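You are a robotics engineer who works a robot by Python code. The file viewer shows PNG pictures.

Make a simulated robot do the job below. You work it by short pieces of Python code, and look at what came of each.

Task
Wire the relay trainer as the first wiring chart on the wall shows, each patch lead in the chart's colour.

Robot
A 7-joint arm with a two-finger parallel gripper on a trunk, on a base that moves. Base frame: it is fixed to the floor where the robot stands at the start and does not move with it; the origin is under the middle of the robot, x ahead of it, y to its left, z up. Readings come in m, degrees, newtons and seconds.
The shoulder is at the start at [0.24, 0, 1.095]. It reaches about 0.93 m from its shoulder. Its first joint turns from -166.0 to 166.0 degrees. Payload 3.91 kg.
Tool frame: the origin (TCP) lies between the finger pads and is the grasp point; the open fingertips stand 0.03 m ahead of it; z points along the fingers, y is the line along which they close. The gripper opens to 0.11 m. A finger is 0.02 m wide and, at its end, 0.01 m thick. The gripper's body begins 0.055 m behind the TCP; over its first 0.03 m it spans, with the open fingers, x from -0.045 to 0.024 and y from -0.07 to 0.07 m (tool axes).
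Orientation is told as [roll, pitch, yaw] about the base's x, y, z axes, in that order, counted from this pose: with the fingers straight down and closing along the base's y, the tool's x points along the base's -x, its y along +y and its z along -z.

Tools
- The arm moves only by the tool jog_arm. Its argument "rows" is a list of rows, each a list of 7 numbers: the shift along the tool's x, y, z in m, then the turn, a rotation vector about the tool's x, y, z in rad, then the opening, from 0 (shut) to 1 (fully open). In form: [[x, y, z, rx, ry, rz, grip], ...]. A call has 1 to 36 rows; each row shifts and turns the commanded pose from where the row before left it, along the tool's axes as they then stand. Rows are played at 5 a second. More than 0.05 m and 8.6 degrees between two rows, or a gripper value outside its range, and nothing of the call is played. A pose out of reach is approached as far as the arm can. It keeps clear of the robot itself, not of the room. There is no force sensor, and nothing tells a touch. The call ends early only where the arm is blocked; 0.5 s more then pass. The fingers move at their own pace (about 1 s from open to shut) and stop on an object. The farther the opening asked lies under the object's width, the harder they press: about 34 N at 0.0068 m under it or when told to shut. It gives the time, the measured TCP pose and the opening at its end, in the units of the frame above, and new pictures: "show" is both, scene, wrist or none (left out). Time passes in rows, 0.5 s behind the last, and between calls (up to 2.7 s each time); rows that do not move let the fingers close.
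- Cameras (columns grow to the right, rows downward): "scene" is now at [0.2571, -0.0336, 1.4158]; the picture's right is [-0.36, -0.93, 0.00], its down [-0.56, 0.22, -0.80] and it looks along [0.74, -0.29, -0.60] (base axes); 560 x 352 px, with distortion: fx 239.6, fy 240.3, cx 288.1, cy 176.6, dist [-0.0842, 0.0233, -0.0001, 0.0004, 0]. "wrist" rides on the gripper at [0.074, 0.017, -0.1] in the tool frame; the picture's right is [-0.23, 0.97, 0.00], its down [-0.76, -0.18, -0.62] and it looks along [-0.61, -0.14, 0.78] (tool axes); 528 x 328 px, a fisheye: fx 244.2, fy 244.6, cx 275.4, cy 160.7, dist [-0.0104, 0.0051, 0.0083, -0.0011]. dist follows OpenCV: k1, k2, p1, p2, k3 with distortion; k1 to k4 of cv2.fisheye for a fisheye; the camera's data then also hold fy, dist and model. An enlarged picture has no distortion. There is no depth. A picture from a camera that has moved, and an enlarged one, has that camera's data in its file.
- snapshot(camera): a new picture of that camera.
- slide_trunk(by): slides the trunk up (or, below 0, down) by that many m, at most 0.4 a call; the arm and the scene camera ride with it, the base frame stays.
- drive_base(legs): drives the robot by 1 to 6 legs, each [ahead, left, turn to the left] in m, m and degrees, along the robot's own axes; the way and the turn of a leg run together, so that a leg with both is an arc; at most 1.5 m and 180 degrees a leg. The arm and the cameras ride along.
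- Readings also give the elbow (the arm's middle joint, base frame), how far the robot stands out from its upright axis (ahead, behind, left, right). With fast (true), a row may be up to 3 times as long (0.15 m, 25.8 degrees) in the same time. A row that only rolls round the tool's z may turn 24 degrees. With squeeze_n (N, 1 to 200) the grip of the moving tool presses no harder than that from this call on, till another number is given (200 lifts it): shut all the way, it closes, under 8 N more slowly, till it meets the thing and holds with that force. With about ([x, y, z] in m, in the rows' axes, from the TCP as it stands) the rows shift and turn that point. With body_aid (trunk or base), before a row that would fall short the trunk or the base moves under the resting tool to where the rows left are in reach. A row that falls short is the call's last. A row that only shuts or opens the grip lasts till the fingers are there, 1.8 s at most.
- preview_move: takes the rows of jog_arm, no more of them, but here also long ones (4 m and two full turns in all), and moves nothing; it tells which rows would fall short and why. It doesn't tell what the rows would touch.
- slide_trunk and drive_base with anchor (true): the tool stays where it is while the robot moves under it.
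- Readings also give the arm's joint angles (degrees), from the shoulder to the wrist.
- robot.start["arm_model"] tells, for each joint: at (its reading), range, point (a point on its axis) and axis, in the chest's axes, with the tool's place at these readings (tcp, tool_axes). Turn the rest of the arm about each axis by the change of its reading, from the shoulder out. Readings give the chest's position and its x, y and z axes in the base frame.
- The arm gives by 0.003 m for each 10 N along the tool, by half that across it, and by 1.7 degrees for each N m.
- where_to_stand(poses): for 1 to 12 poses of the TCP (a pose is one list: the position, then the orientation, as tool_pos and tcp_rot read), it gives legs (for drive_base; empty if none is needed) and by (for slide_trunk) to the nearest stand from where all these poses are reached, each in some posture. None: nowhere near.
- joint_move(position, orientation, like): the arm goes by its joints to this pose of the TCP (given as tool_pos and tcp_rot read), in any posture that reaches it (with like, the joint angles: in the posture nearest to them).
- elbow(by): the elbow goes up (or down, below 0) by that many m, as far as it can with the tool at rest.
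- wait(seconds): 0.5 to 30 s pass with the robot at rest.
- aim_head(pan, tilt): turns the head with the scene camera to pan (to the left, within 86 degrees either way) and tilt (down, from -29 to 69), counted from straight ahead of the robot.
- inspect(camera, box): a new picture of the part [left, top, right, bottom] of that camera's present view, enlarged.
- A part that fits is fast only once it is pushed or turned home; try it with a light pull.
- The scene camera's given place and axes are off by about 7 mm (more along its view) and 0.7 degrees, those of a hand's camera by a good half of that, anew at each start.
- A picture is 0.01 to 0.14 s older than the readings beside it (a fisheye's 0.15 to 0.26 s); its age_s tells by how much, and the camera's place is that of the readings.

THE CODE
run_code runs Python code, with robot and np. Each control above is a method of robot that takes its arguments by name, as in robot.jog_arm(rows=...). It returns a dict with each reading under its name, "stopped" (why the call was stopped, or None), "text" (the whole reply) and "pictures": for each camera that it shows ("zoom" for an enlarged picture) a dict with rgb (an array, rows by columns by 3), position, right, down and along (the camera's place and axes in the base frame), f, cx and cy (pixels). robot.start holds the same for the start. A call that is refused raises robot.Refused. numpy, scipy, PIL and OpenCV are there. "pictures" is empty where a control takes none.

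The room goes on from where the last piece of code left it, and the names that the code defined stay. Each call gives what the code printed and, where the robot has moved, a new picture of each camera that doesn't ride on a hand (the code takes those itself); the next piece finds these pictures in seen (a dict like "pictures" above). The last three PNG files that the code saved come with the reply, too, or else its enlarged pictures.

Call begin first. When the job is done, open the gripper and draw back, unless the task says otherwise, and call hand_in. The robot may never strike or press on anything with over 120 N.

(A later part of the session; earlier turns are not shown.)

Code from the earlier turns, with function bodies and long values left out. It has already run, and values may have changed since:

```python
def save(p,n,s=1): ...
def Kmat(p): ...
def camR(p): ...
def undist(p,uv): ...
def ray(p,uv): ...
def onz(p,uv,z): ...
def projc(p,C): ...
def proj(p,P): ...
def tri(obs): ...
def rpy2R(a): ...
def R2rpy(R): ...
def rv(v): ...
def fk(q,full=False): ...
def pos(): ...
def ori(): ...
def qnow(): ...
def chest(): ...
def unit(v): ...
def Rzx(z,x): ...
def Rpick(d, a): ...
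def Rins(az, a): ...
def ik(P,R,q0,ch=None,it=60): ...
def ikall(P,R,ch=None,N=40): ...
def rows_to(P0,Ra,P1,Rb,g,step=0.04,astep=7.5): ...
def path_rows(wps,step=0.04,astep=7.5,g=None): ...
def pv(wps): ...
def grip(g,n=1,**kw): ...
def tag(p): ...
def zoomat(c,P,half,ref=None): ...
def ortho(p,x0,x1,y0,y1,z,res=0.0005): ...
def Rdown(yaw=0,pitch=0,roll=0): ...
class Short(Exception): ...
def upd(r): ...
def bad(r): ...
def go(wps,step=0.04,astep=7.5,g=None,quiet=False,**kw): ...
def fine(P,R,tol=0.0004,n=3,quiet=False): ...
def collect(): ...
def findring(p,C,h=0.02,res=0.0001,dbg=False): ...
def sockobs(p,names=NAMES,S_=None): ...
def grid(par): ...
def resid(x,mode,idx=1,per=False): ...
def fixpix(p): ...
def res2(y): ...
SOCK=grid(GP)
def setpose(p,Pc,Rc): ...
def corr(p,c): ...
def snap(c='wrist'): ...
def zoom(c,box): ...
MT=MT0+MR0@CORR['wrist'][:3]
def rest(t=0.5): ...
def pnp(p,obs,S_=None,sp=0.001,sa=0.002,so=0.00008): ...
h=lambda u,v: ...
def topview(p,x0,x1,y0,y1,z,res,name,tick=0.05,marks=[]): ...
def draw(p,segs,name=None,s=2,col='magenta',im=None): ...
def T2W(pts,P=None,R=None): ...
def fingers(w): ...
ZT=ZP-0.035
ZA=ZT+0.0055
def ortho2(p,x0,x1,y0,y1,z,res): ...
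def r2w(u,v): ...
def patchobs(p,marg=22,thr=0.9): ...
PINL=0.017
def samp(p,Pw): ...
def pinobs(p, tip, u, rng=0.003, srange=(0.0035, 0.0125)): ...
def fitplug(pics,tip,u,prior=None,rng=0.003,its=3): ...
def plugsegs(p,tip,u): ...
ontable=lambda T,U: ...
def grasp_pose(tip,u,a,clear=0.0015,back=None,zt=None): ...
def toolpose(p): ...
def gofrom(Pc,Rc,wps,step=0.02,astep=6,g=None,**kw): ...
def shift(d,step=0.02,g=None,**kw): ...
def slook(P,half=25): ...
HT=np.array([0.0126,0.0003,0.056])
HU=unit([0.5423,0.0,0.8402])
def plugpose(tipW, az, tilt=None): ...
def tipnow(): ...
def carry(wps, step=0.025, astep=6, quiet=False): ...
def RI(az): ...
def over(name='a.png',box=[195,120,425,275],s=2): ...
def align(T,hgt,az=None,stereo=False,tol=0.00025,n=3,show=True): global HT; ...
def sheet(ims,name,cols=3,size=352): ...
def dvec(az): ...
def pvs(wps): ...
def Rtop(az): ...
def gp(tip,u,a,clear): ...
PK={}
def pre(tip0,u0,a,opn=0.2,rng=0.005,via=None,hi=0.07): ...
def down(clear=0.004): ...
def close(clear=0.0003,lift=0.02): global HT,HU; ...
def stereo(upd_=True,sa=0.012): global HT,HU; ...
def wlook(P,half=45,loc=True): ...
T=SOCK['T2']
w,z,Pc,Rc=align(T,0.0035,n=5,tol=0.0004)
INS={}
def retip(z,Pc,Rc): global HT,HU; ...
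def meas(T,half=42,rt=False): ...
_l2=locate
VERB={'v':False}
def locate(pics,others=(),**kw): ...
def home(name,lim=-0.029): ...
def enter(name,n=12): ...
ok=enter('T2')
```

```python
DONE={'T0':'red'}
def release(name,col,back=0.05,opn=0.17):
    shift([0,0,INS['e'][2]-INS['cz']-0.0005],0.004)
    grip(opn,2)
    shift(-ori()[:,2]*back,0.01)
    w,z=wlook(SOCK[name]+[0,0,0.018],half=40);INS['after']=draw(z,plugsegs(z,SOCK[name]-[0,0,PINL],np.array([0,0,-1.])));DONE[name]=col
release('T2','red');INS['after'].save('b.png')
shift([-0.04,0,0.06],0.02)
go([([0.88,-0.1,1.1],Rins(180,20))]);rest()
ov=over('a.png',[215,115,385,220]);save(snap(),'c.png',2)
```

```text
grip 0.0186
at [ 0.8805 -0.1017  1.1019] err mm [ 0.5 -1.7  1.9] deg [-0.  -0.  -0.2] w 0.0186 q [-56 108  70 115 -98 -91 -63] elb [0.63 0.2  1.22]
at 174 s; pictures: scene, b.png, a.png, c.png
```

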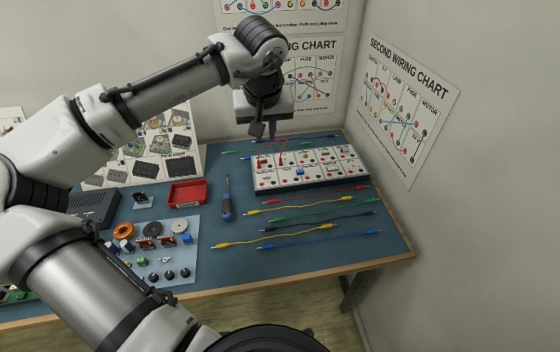

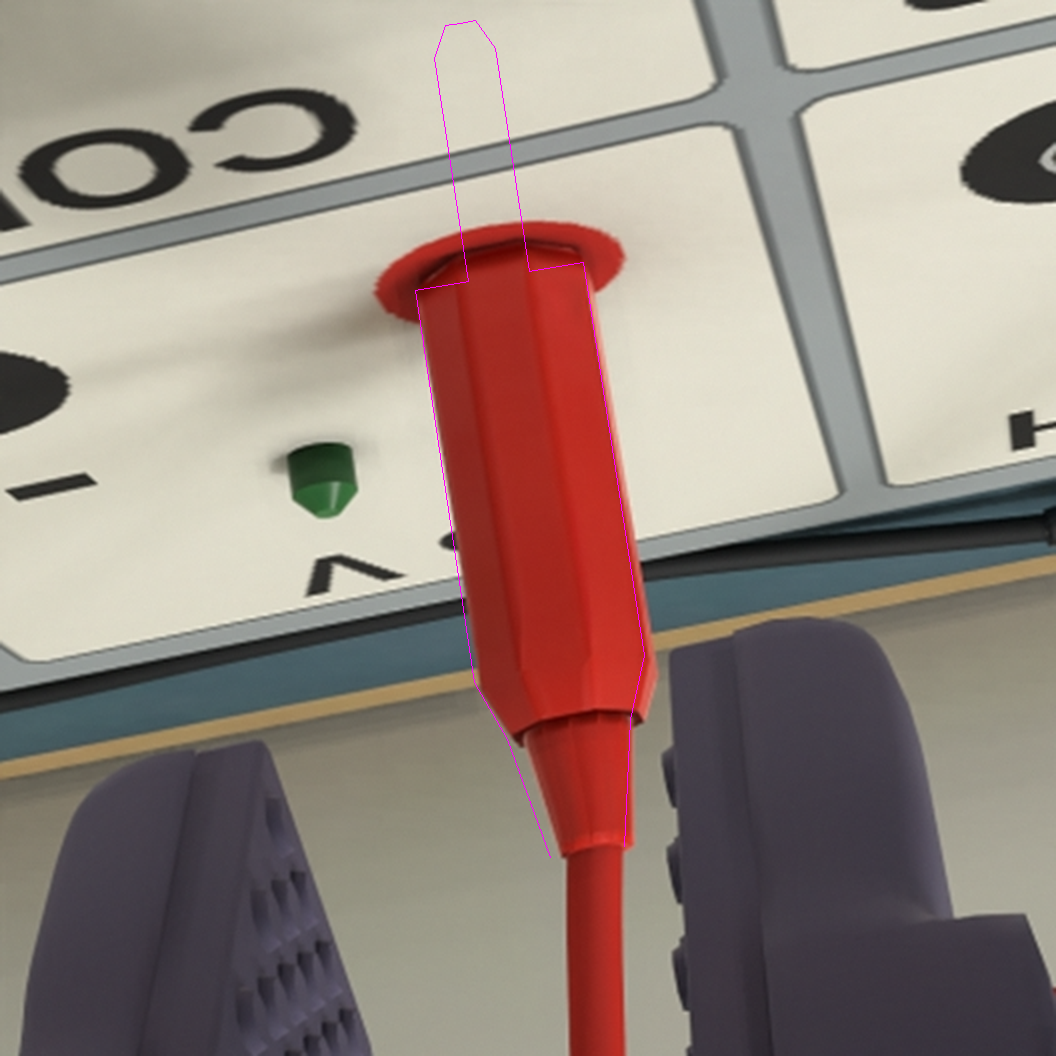

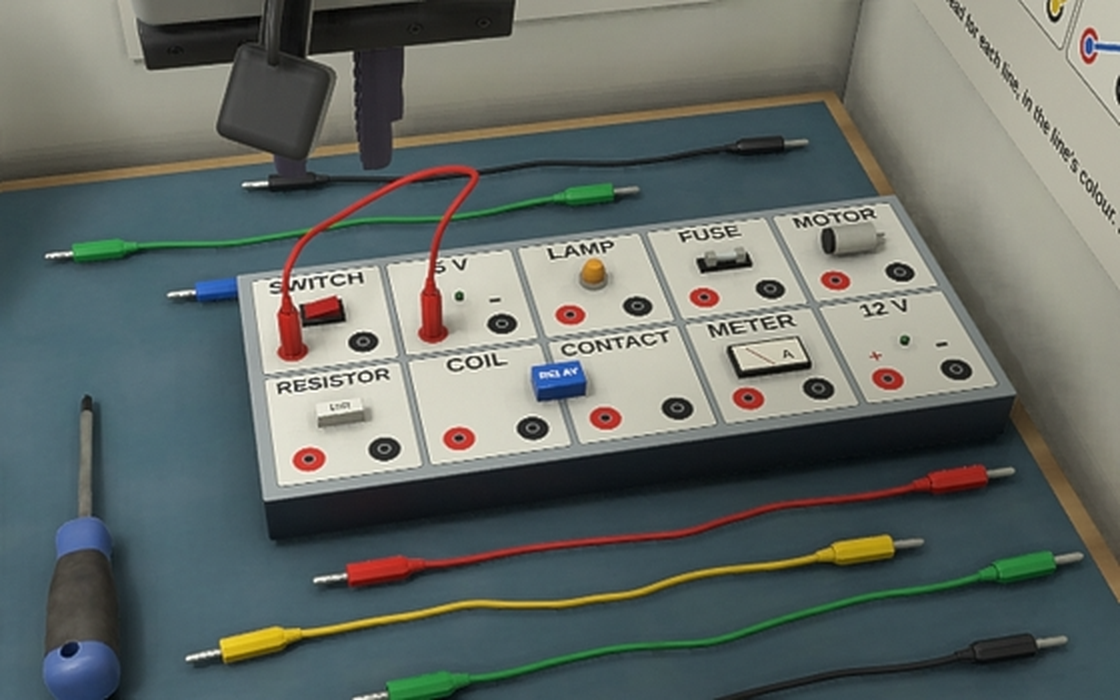

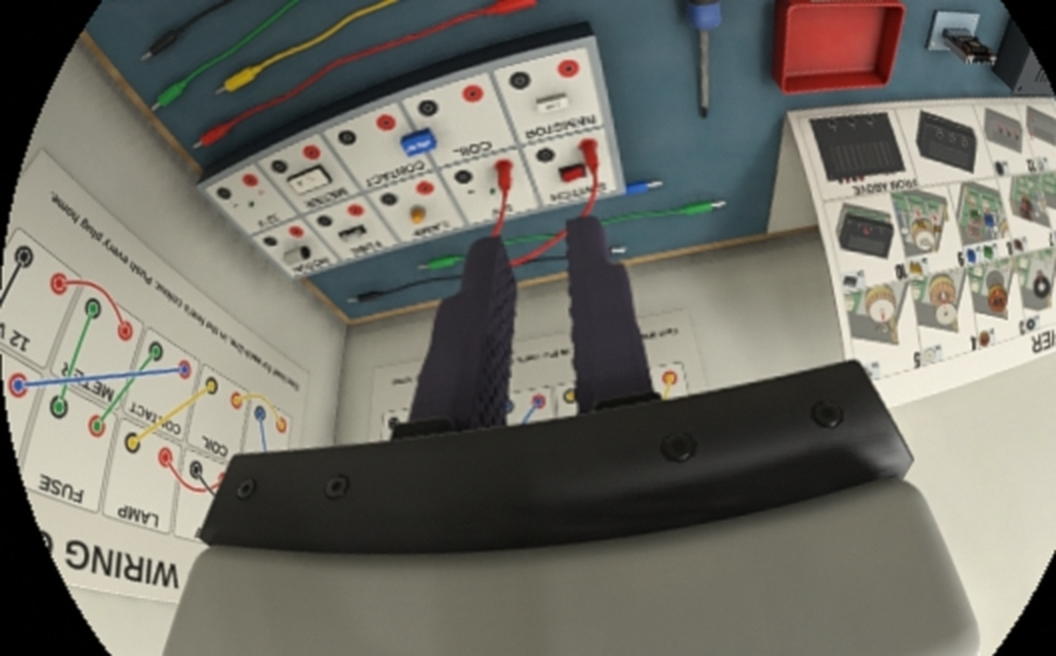

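```python
pre([0.884,-0.378],dvec(272),40,opn=0.19,via=[([0.86,-0.28,0.98],Rpick(dvec(250),60))]);down()
sheet([PK['im'],PK['im2']],'a.png',2,600);save(PK['w'],'b.png',2)
```

```text
at [ 0.88   -0.3239  0.859 ] err mm [-2.2  3.2  1.5] deg [ 0.1  0.1 -0.1] w 0.0206 q [ -42   78   96  107 -101  -43 -147] elb [0.7  0.15 1.01]
plug [ 0.8835 -0.3779  0.8081] az -89.7 score 6.0
plug moved mm [0.1 0.  0. ] az -89.7 score 5.8 corner mm cam 3.1 tcp 0.9 in tool [0.0136 0.0009 0.0544] [0.6424 0.0024 0.7664]
at 181 s; pictures: scene, a.png, b.png
```

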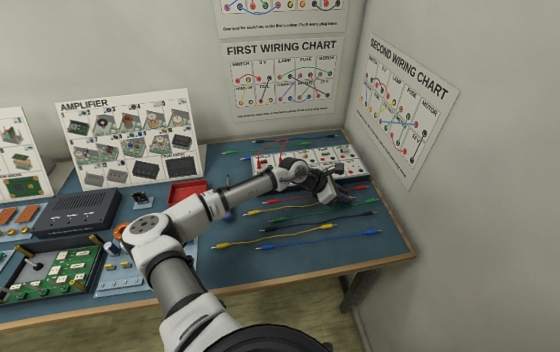

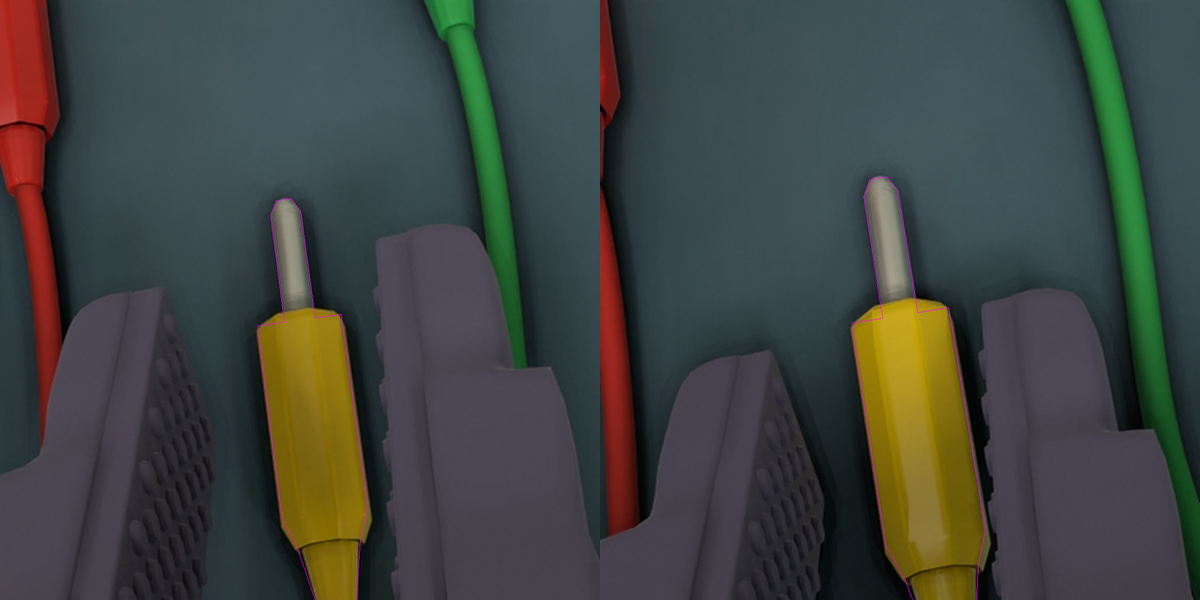

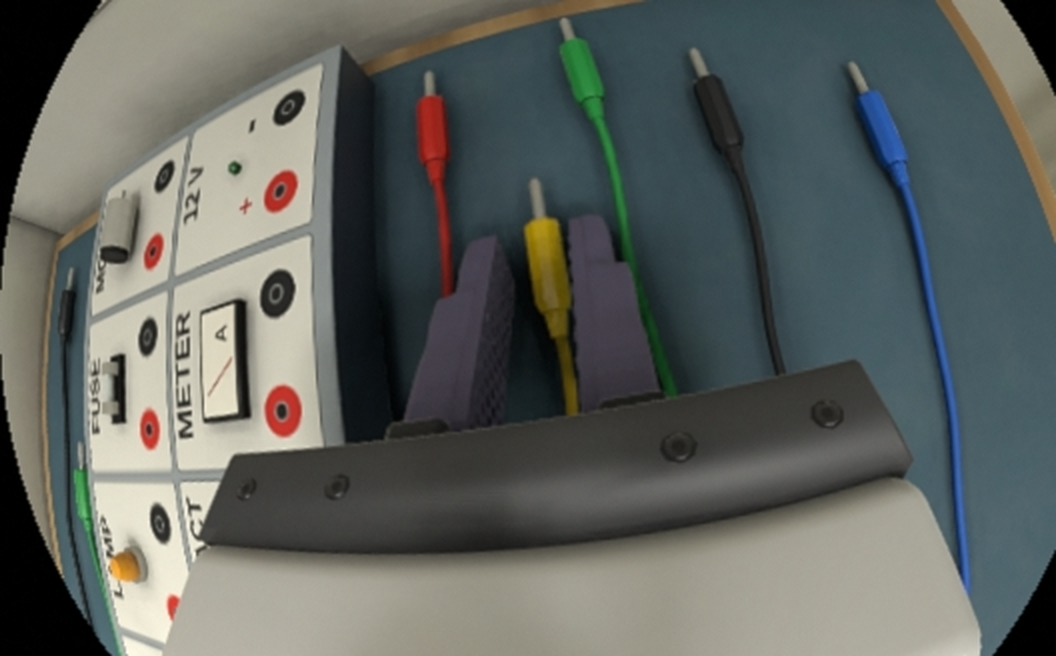

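```python
close();stereo()
sheet([PK['im3'],PK['im4'],PK['im5']],'c.png',3,400)
T=SOCK['T1']
carry([([0.885,-0.31,0.865],None),([0.92,-0.21,0.875],RI(190)),([0.99,-0.125,0.87],None),(T+[0,0,0.025],None)],step=0.015);rest()
over('a.png',[190,130,390,255]);save(snap(),'b.png',2)
```

```text
grip 0.0133
grip 0.0097
held (bench) [ 0.0166 -0.0001  0.0521] [0.6429 0.0022 0.766 ] angle 40.0
held (stereo) [ 0.0168 -0.      0.0517] [ 0.6429 -0.0007  0.7659] res [ 0.  -0.1  0.1 -0.1 -0.   0.  -0.1 -0.  -0.   0.  -0.   0.  -0.2 -0.   0.2  0.  -0.4] scores [5.2, 4.5]
tip [ 1.0461 -0.119   0.8649] w 0.0097 q [-41 103 103 106 -58 -66 -87] elb [0.71 0.14 1.16]
at 194 s; pictures: scene, c.png, a.png, b.png
```

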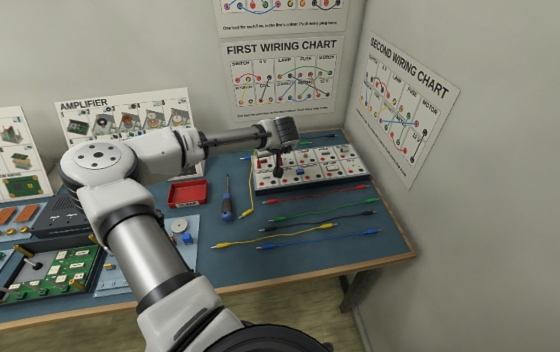

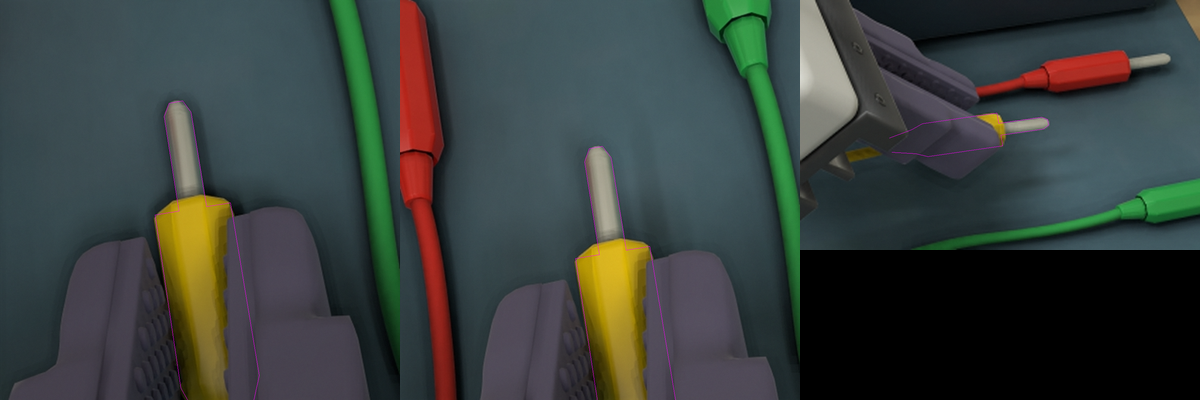

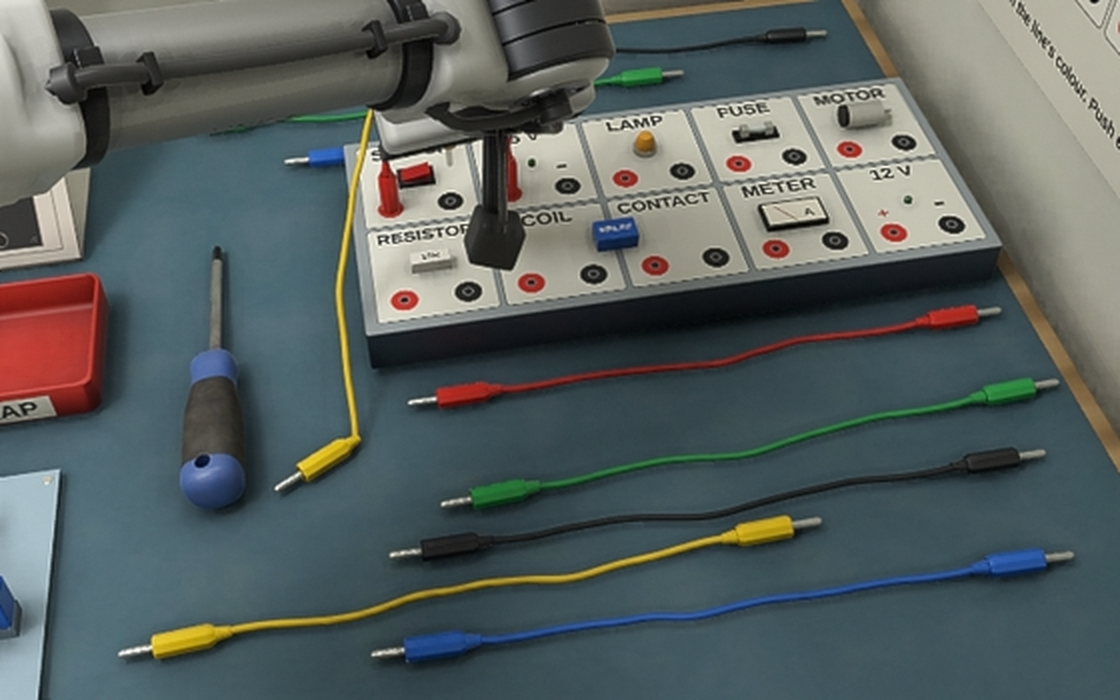

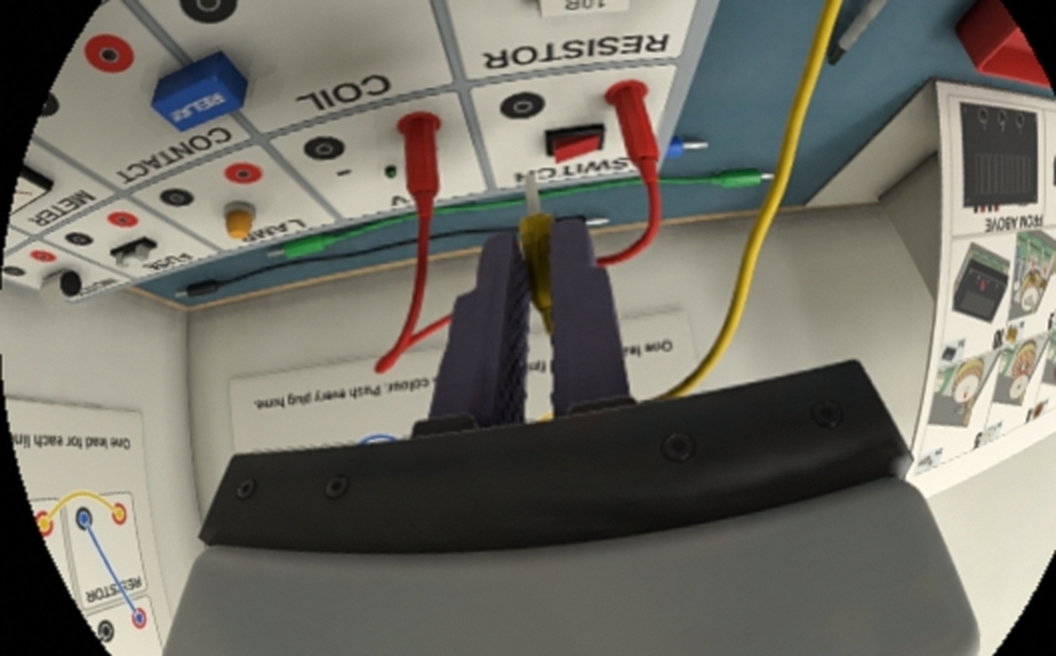

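```python
def plugin(name):
    T=SOCK[name]
    e,uu,Pc,Rc,np_=meas(T,rt=True);print('  start',(e*1000).round(1),np.degrees(uu[:2]).round(1),np_)
    R1=rv(np.cross(uu,[0,0,-1.]))@Rc
    gofrom(Pc,Rc,[(T+[0,0,0.0045]-R1@HT,R1)],step=0.006)
    ok=enter(name);ok2=False
    if ok: ok2=home(name)
    sheet(INS['ims'][-3:]+(INS['ims2'][-3:] if ok else []),'a.png',3,400)
    print('entered',ok,'home',ok2);return ok2
plugin('T1')
```

```text
retip mm [0.85 0.11 0.33] score 6.5 used
  start [ 2.  -1.6 26.6] [-0.1  0. ] 17
  retip mm [0.76 0.02 0.28] score 4.9 used
  enter [-1.52  0.32  5.72] cmd 5.7 tilt [-0.2 -0.1] patches 16
  enter [ 1.21 -1.18  2.72] cmd 3.0 tilt [-0.2 -0.1] patches 12
  enter [-0.78  0.2   0.71] cmd 1.8 tilt [-0.2 -0.1] patches 13
  enter [ 0.32  0.   -1.42] cmd -0.7 tilt [-0.2 -0.1] patches 13
  enter [-0.57 -0.04 -3.79] cmd -3.2 tilt [-0.3 -0.1] patches 12
  push [ -1.1    0.02 -11.76] cmd -12.0 tilt [-0.1 -0.1] patches 9
  push [ -0.84  -0.05 -18.66] cmd -22.5 tilt [ 0.4 -0. ] patches 8
  push [ -0.81  -0.03 -18.65] cmd -24.5 tilt [ 0.8 -0. ] patches 8
entered True home True
at 205 s; pictures: scene, a.png
```

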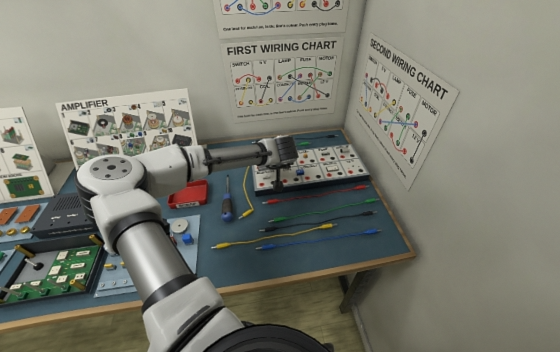

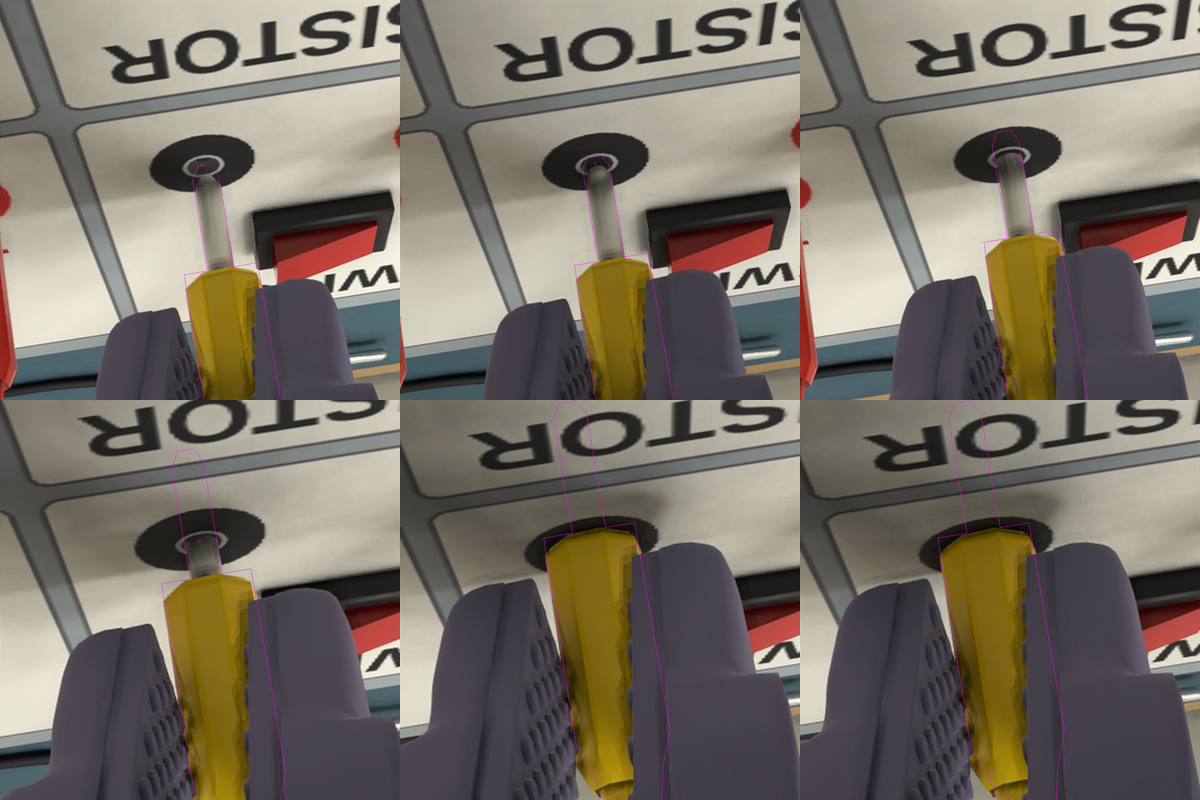

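```python
def retip(z,Pc,Rc):
    global HT,HU
    ray_=unit(HT-MT);lat=unit(np.cross(HU,ray_));al=np.cross(ray_,lat)
    pr=lambda T_,U_:list((Rc.T@U_-HU)/0.01)+list((Rc.T@(T_-Pc)-HT)/0.002)+[ray_@(Rc.T@(T_-Pc)-HT)/0.00005]
    t3,u3,rs,ob=fitplug([z],Pc+Rc@HT,Rc@HU,pr,rng=0.0015,its=1)
    d=Rc.T@(t3-Pc)-HT
    ok=ob[0]['sc']>3.5 and abs(d@lat)<0.001
    print('  retip side',round(d@lat*1000,2),'along (unused)',round(d@al*1000,2),'score',round(float(ob[0]['sc']),1),'used' if ok else 'NOT used')
    if ok: HT=HT+lat*(d@lat)
release('T1','yellow');INS['after'].save('b.png')
shift([-0.04,0,0.05],0.02)
go([([0.90,-0.25,1.02],Rins(180,20))]);rest()
ov=over('a.png',[195,125,385,245]);topview(ov,0.75,1.0,-0.2,0.1,ZA,0.0004,'c.png')
```

```text
grip 0.0188
at [ 0.9012 -0.2501  1.0159] err mm [ 1.2 -0.1 -4.1] deg [ 0.3 -0.  -0.3] w 0.0188 q [-32 108  85 110 -89 -85 -78] elb [0.72 0.1  1.2 ]
at 211 s; pictures: scene, b.png, a.png, c.png
```

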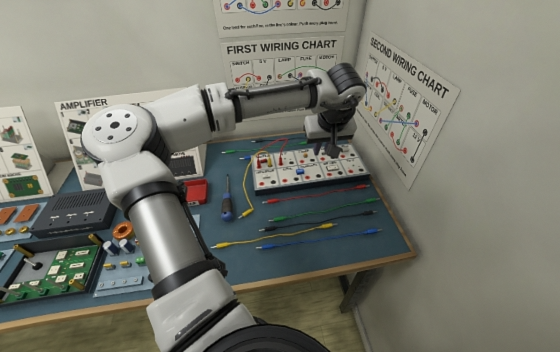

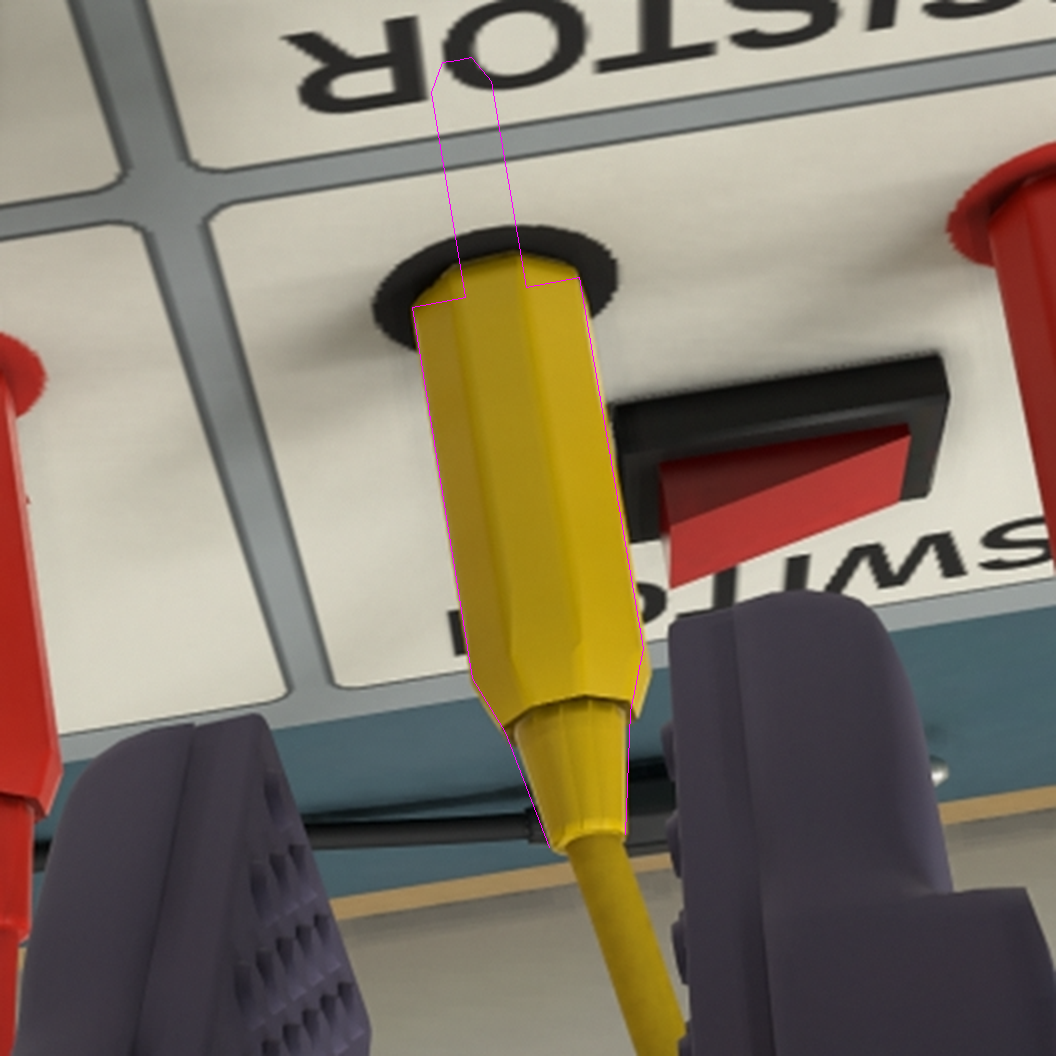

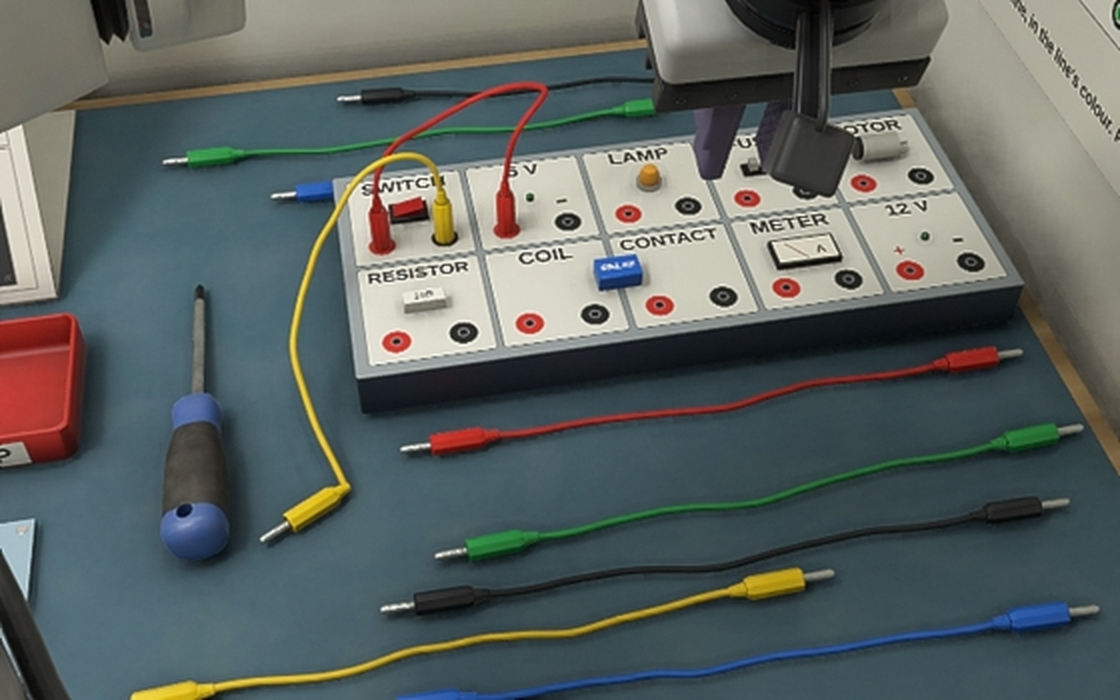

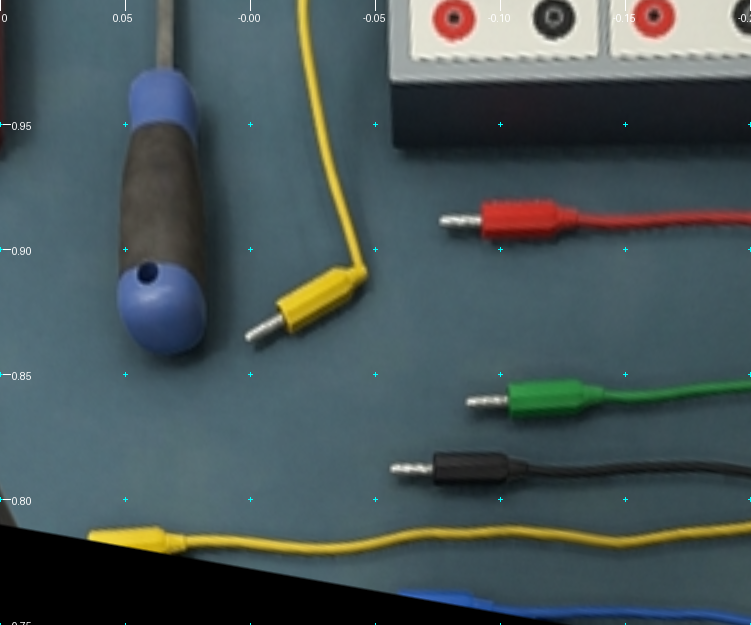

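```python
tip0=np.array([0.8645,0.0015,ZA]);Pg,Rg=gp(tip0,dvec(120),50,0)
print(pvs([(Pg+[0,0,0.12],Rg),(Pg,Rg)]))
pre(tip0,dvec(120),50,opn=0.19,via=[(Pg+[0,0,0.14],Rg)]);down()
sheet([PK['im'],PK['im2']],'a.png',2,600);save(PK['w'],'b.png',2)
```

```text
ok
at [ 0.8888 -0.0397  0.8612] err mm [0.1 0.8 1.2] deg [-0.2  0.   0.1] w 0.0206 q [ -30  105  118   91 -102 -103    6] elb [0.73 0.09 1.17]
plug [0.8639 0.0009 0.8081] az 120.6 score 4.9
plug moved mm [ 1.3 -1.   0. ] az 120.6 score 5.1 corner mm cam 4.2 tcp 4.2 in tool [ 0.0177 -0.0021  0.0516] [ 0.7651 -0.0019  0.6439]
at 218 s; pictures: scene, a.png, b.png
```

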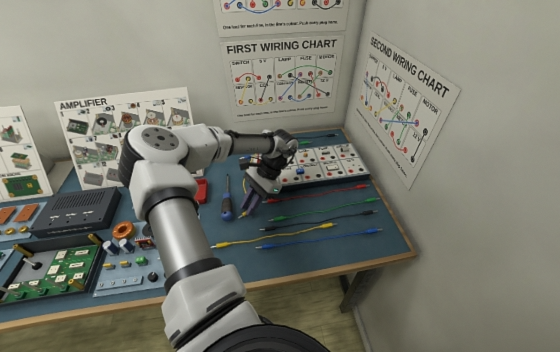

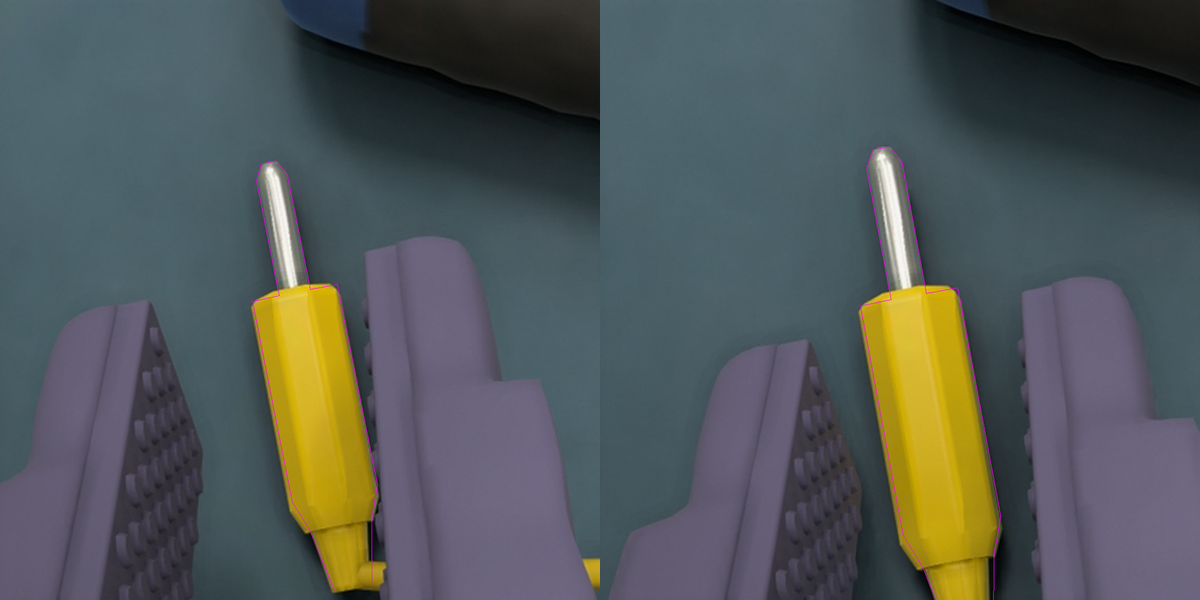

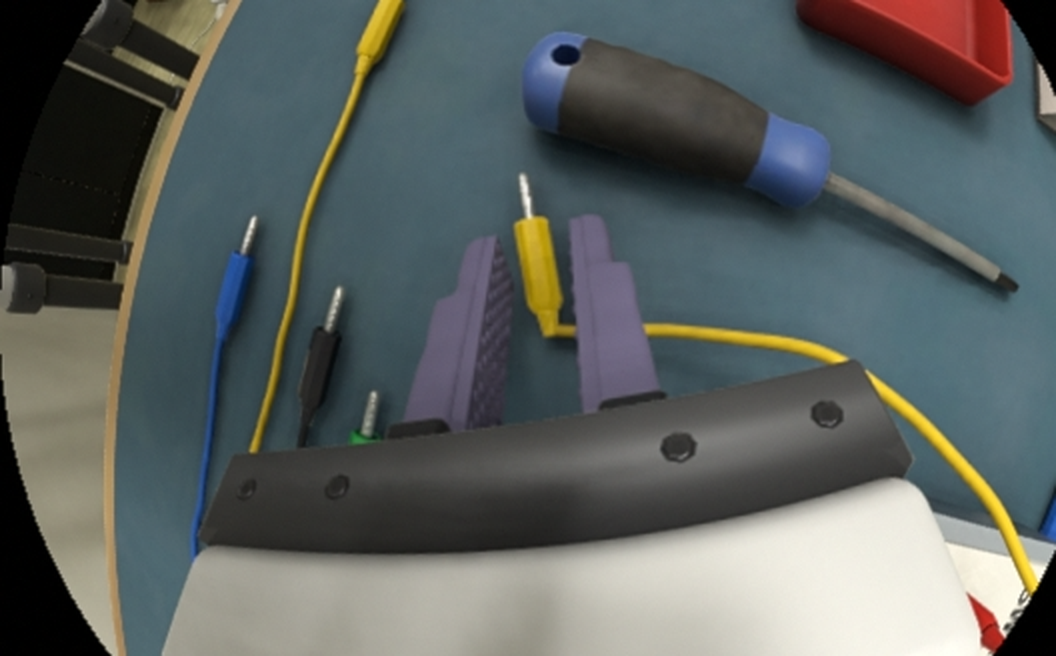

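```python
close();stereo()
sheet([PK['im3'],PK['im4'],PK['im5']],'c.png',3,400)
T=SOCK['B0']
carry([([0.875,-0.02,0.875],None),([0.91,-0.06,0.885],RI(175)),(T+[0,0,0.022],None)],step=0.015);rest()
over('a.png',[190,130,390,255]);save(snap(),'b.png',2)
```

```text
grip 0.0138
grip 0.0096
held (bench) [0.0205 0.0001 0.0502] [0.7637 0.0046 0.6456] angle 49.8
held (stereo) [0.0211 0.0003 0.0488] [0.7608 0.0062 0.649 ] res [-0.  -0.2 -0.2 -0.4  1.1  0.4  0.9  0.4  0.9 -3.2  0.3 -0.2  0.1  0.3  0.6  0.2 -1.4] scores [3.7, 3.7]
tip [ 0.9627 -0.0804  0.859 ] w 0.0096 q [-64  88  98 129 -36 -64 -75] elb [0.61 0.25 1.08]
at 229 s; pictures: scene, c.png, a.png, b.png
```

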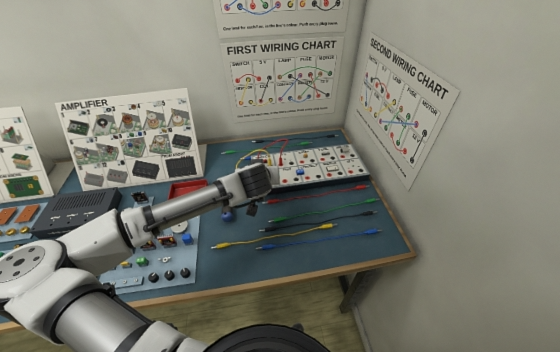

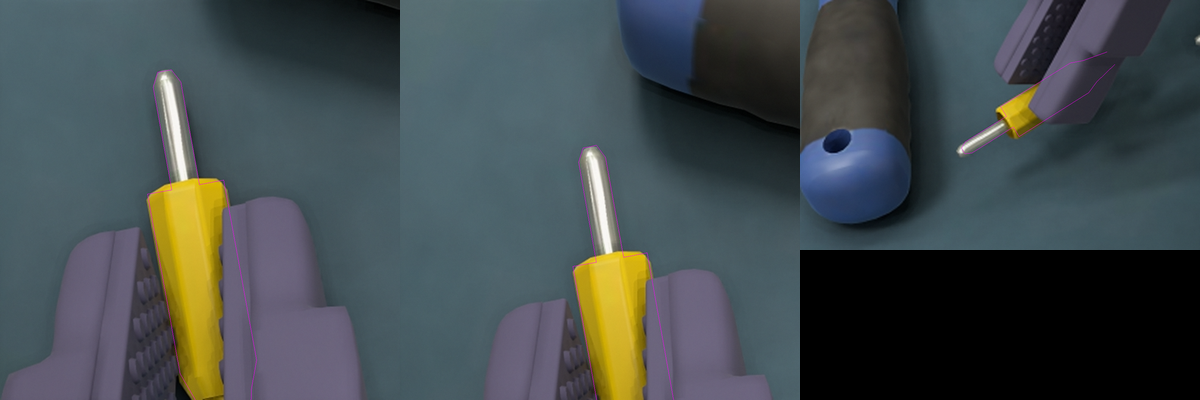

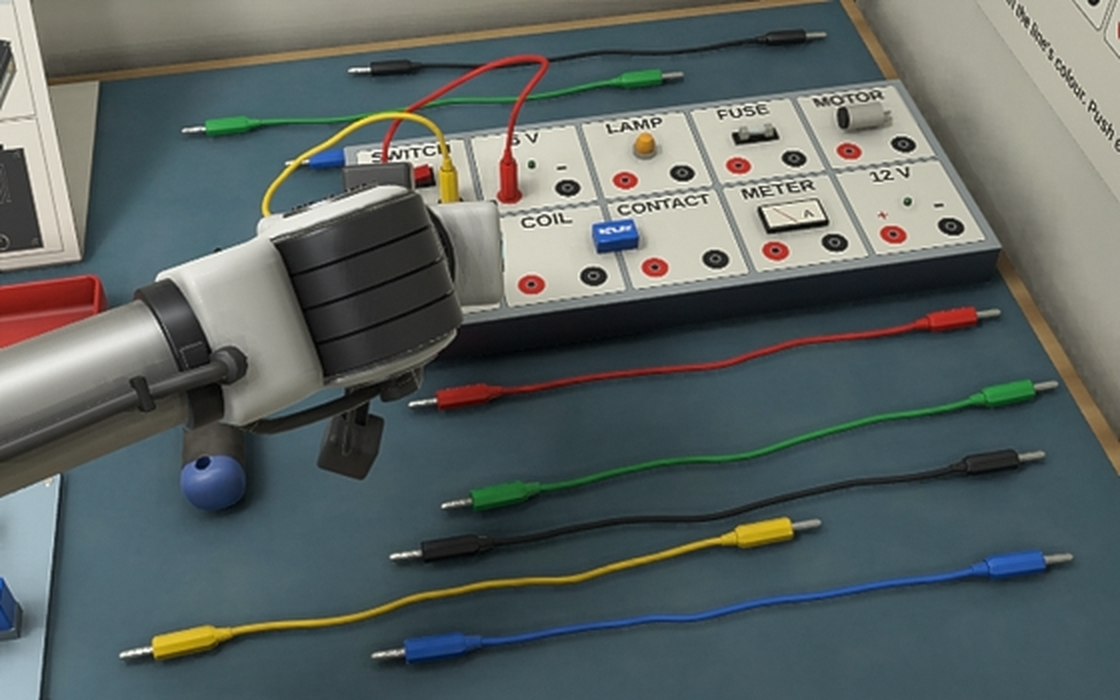

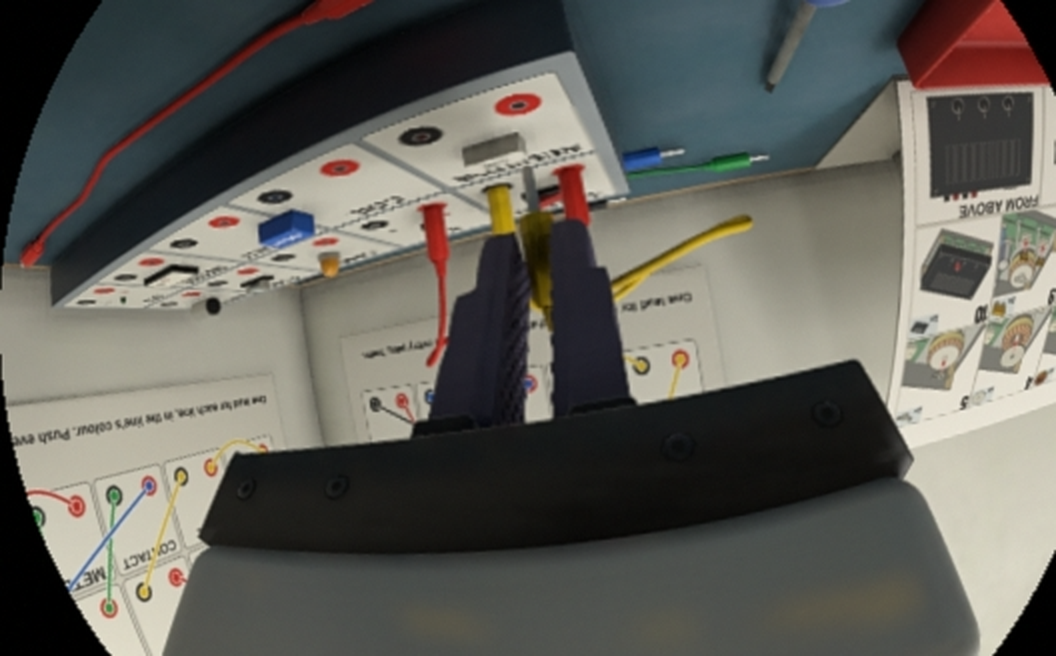

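```python
VERB['v']=True
carry([([0.90,-0.085,0.862],None),([0.89,-0.09,0.85],RI(135))],step=0.015)
HT,HU=(HT+PK['HT0'])/2,PK['HU0']
stereo();sheet([PK['im4'],PK['im5']],'a.png',2,700)
VERB['v']=False
```

```text
tip [ 0.8909 -0.0915  0.8527] w 0.0096 q [-72 114 113 130 -66  -9 -33] elb [0.55 0.25 1.22]
locate wrist 19 patches; shift mm [ 1.6 -1.   0.1] deg [-0.08  0.21 -0.05] rms 0.043
locate scene 75 patches; shift mm [ 0.3 -0.2  0.9] deg [0.02 0.05 0.  ] rms 0.026
held (stereo) [0.021  0.0004 0.0497] [0.7807 0.0263 0.6243] res [-0.  -1.3  1.6  0.8  0.5  0.2  6.  -8.1 -2.2 -3.8 -1.8  1.4  1.8 -1.8  0.2  0.2  0.2] scores [6.2, 1.1]
at 232 s; pictures: scene, a.png
```

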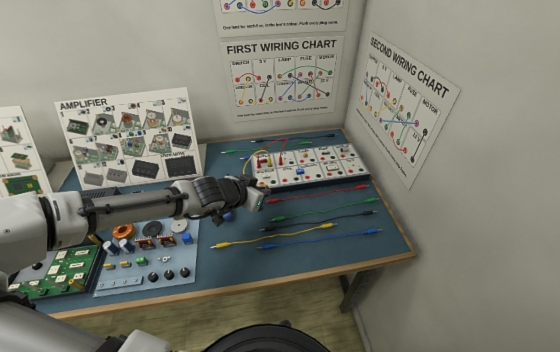

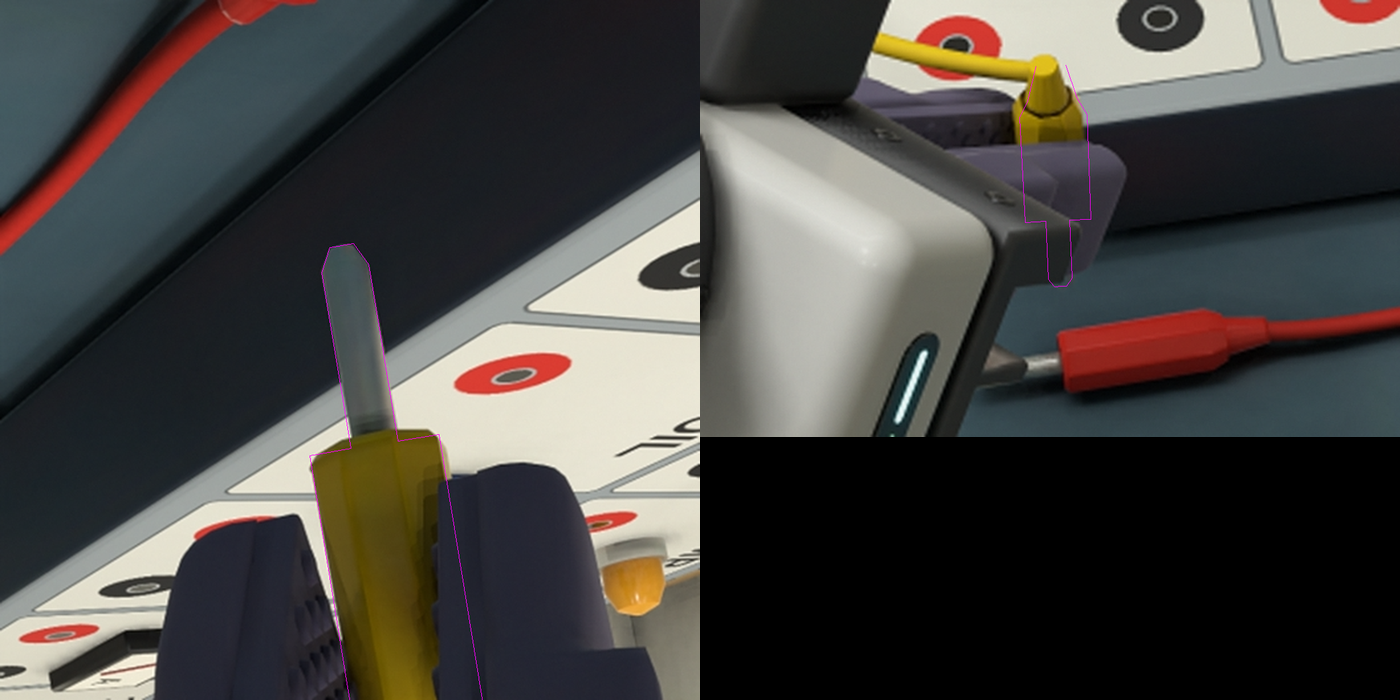

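```python
HT=np.array([0.0209,0.0003,0.0497]);HU=PK['HU0']
carry([([0.90,-0.085,0.865],RI(178)),(T+[0,0,0.022],None)],step=0.015)
plugin('B0')
```

```text
tip [ 0.9659 -0.0804  0.8581] w 0.0096 q [-62  86  97 129 -35 -69 -75] elb [0.61 0.24 1.06]
  retip side 0.05 along (unused) 1.01 score 6.2 used
  start [ 2.6  0.7 20.5] [-0.  -0.1] 21
  retip side 0.05 along (unused) 1.01 score 6.8 used
  enter [-0.57 -1.28  4.28] cmd 4.3 tilt [-0.1 -0.1] patches 16
  enter [-0.31 -0.28  2.22] cmd 1.5 tilt [-0.1 -0.2] patches 16
  enter [-0.38 -0.38 -0.52] cmd -1.0 tilt [-0.1 -0.1] patches 16
  enter [-0.09 -0.16 -3.19] cmd -3.5 tilt [-0.1 -0.1] patches 15
  push [ -0.03   0.02 -10.18] cmd -12.0 tilt [ 0.2 -0.1] patches 9
  push [ -0.05   0.08 -17.03] cmd -22.5 tilt [ 0.8 -0.3] patches 6
  push [  0.02   0.09 -17.  ] cmd -24.5 tilt [ 0.9 -0.2] patches 6
entered True home True
at 245 s; pictures: scene, a.png
```

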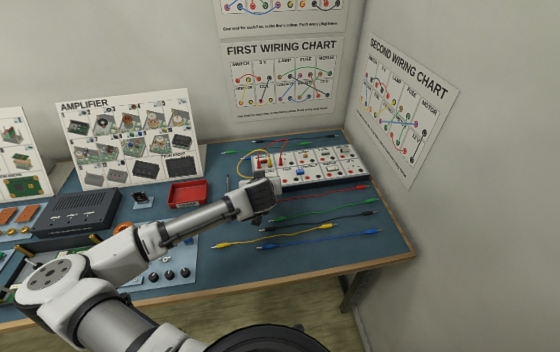

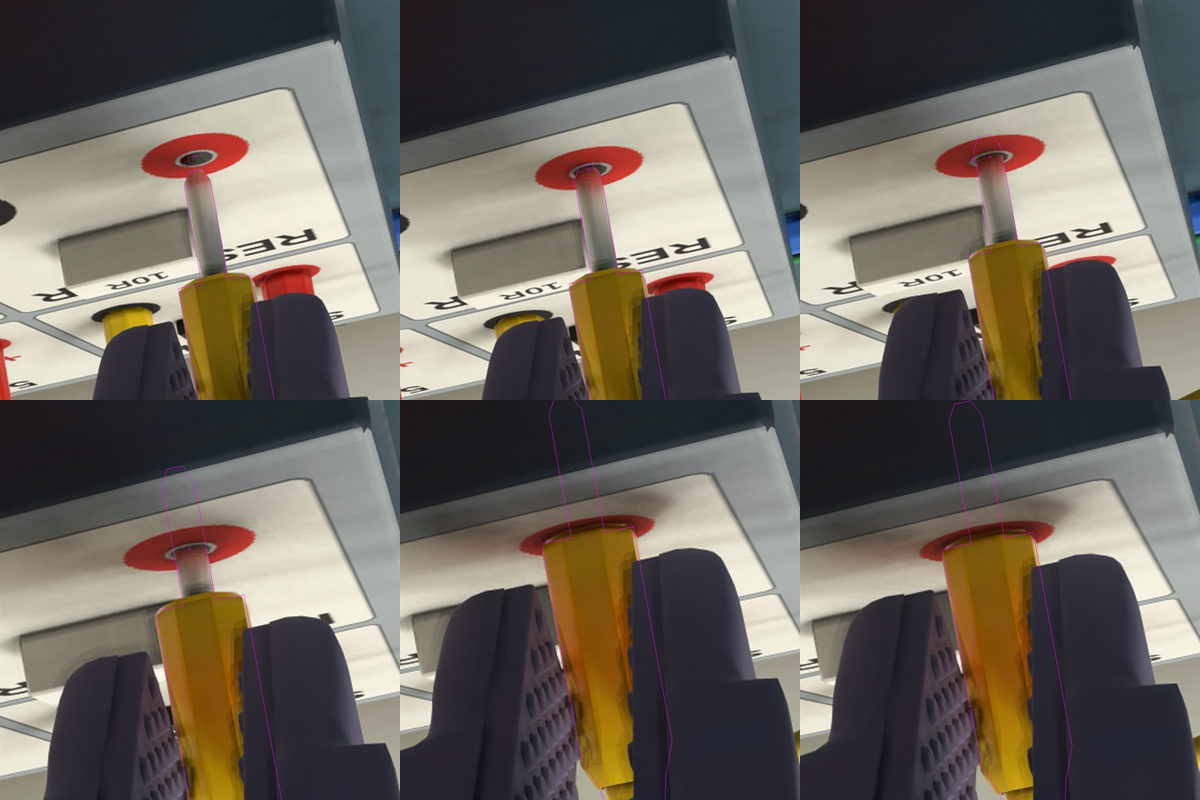

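```python
release('B0','yellow');INS['after'].save('b.png')
shift([-0.04,0,0.05],0.02)
def topgrab(tip0,u0,camaz=None,s=0.030,opn=0.18,rng=0.005,look=True,hi=0.10):
    tip0=np.array([tip0[0],tip0[1],ZA]);u0=unit([u0[0],u0[1],0]);az=np.degrees(np.arctan2(u0[1],u0[0]))
    flip=0 if camaz is None or np.cos(np.radians(camaz-az))>0 else 180
    Pg=tip0-u0*s;Pg[2]=ZT+0.031
    go([(Pg+[0,0,hi],Rtop(az+flip))],g=opn,quiet=True);go([(Pg+[0,0,0.035],None,0.015)])
    w,z=wlook(tip0-u0*0.02,50);Pc,Rc=toolpose(w)
    tip,u,rs,ob=fitplug([z],tip0,u0,ontable,rng=rng);az=np.degrees(np.arctan2(u[1],u[0]));print('plug',tip,round(az,1),'score',round(float(ob[0]['sc']),1))
    PK.update(im=draw(z,plugsegs(z,tip,u)),w=w)
    if ob[0]['sc']<3: print('poor fit');return False
    Pg=tip-u*s;Pg[2]=ZT+0.031
    gofrom(Pc,Rc,[(Pg+[0,0,0.022],Rtop(az+flip),0.008),(Pg,None,0.006)])
    grip(0.125);wd=grip(0.0,2);return 0.008<wd<0.0115
print(topgrab([0.911,-0.076],dvec(90)))
PK['im'].save('c.png');over('a.png',[190,130,390,255])
```

```text
grip 0.019
at [ 0.9107 -0.1065  0.8675] err mm [-0.3 -0.5 -1.1] deg [-0.3 -0.1  0.1] w 0.0196 q [-45 100 101 104 -97 -77  33] elb [0.69 0.17 1.15]
plug [ 0.9115 -0.0754  0.8081] 91.2 score 5.9
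grip 0.0137
grip 0.0095
True
at 259 s; pictures: scene, b.png, c.png, a.png
```

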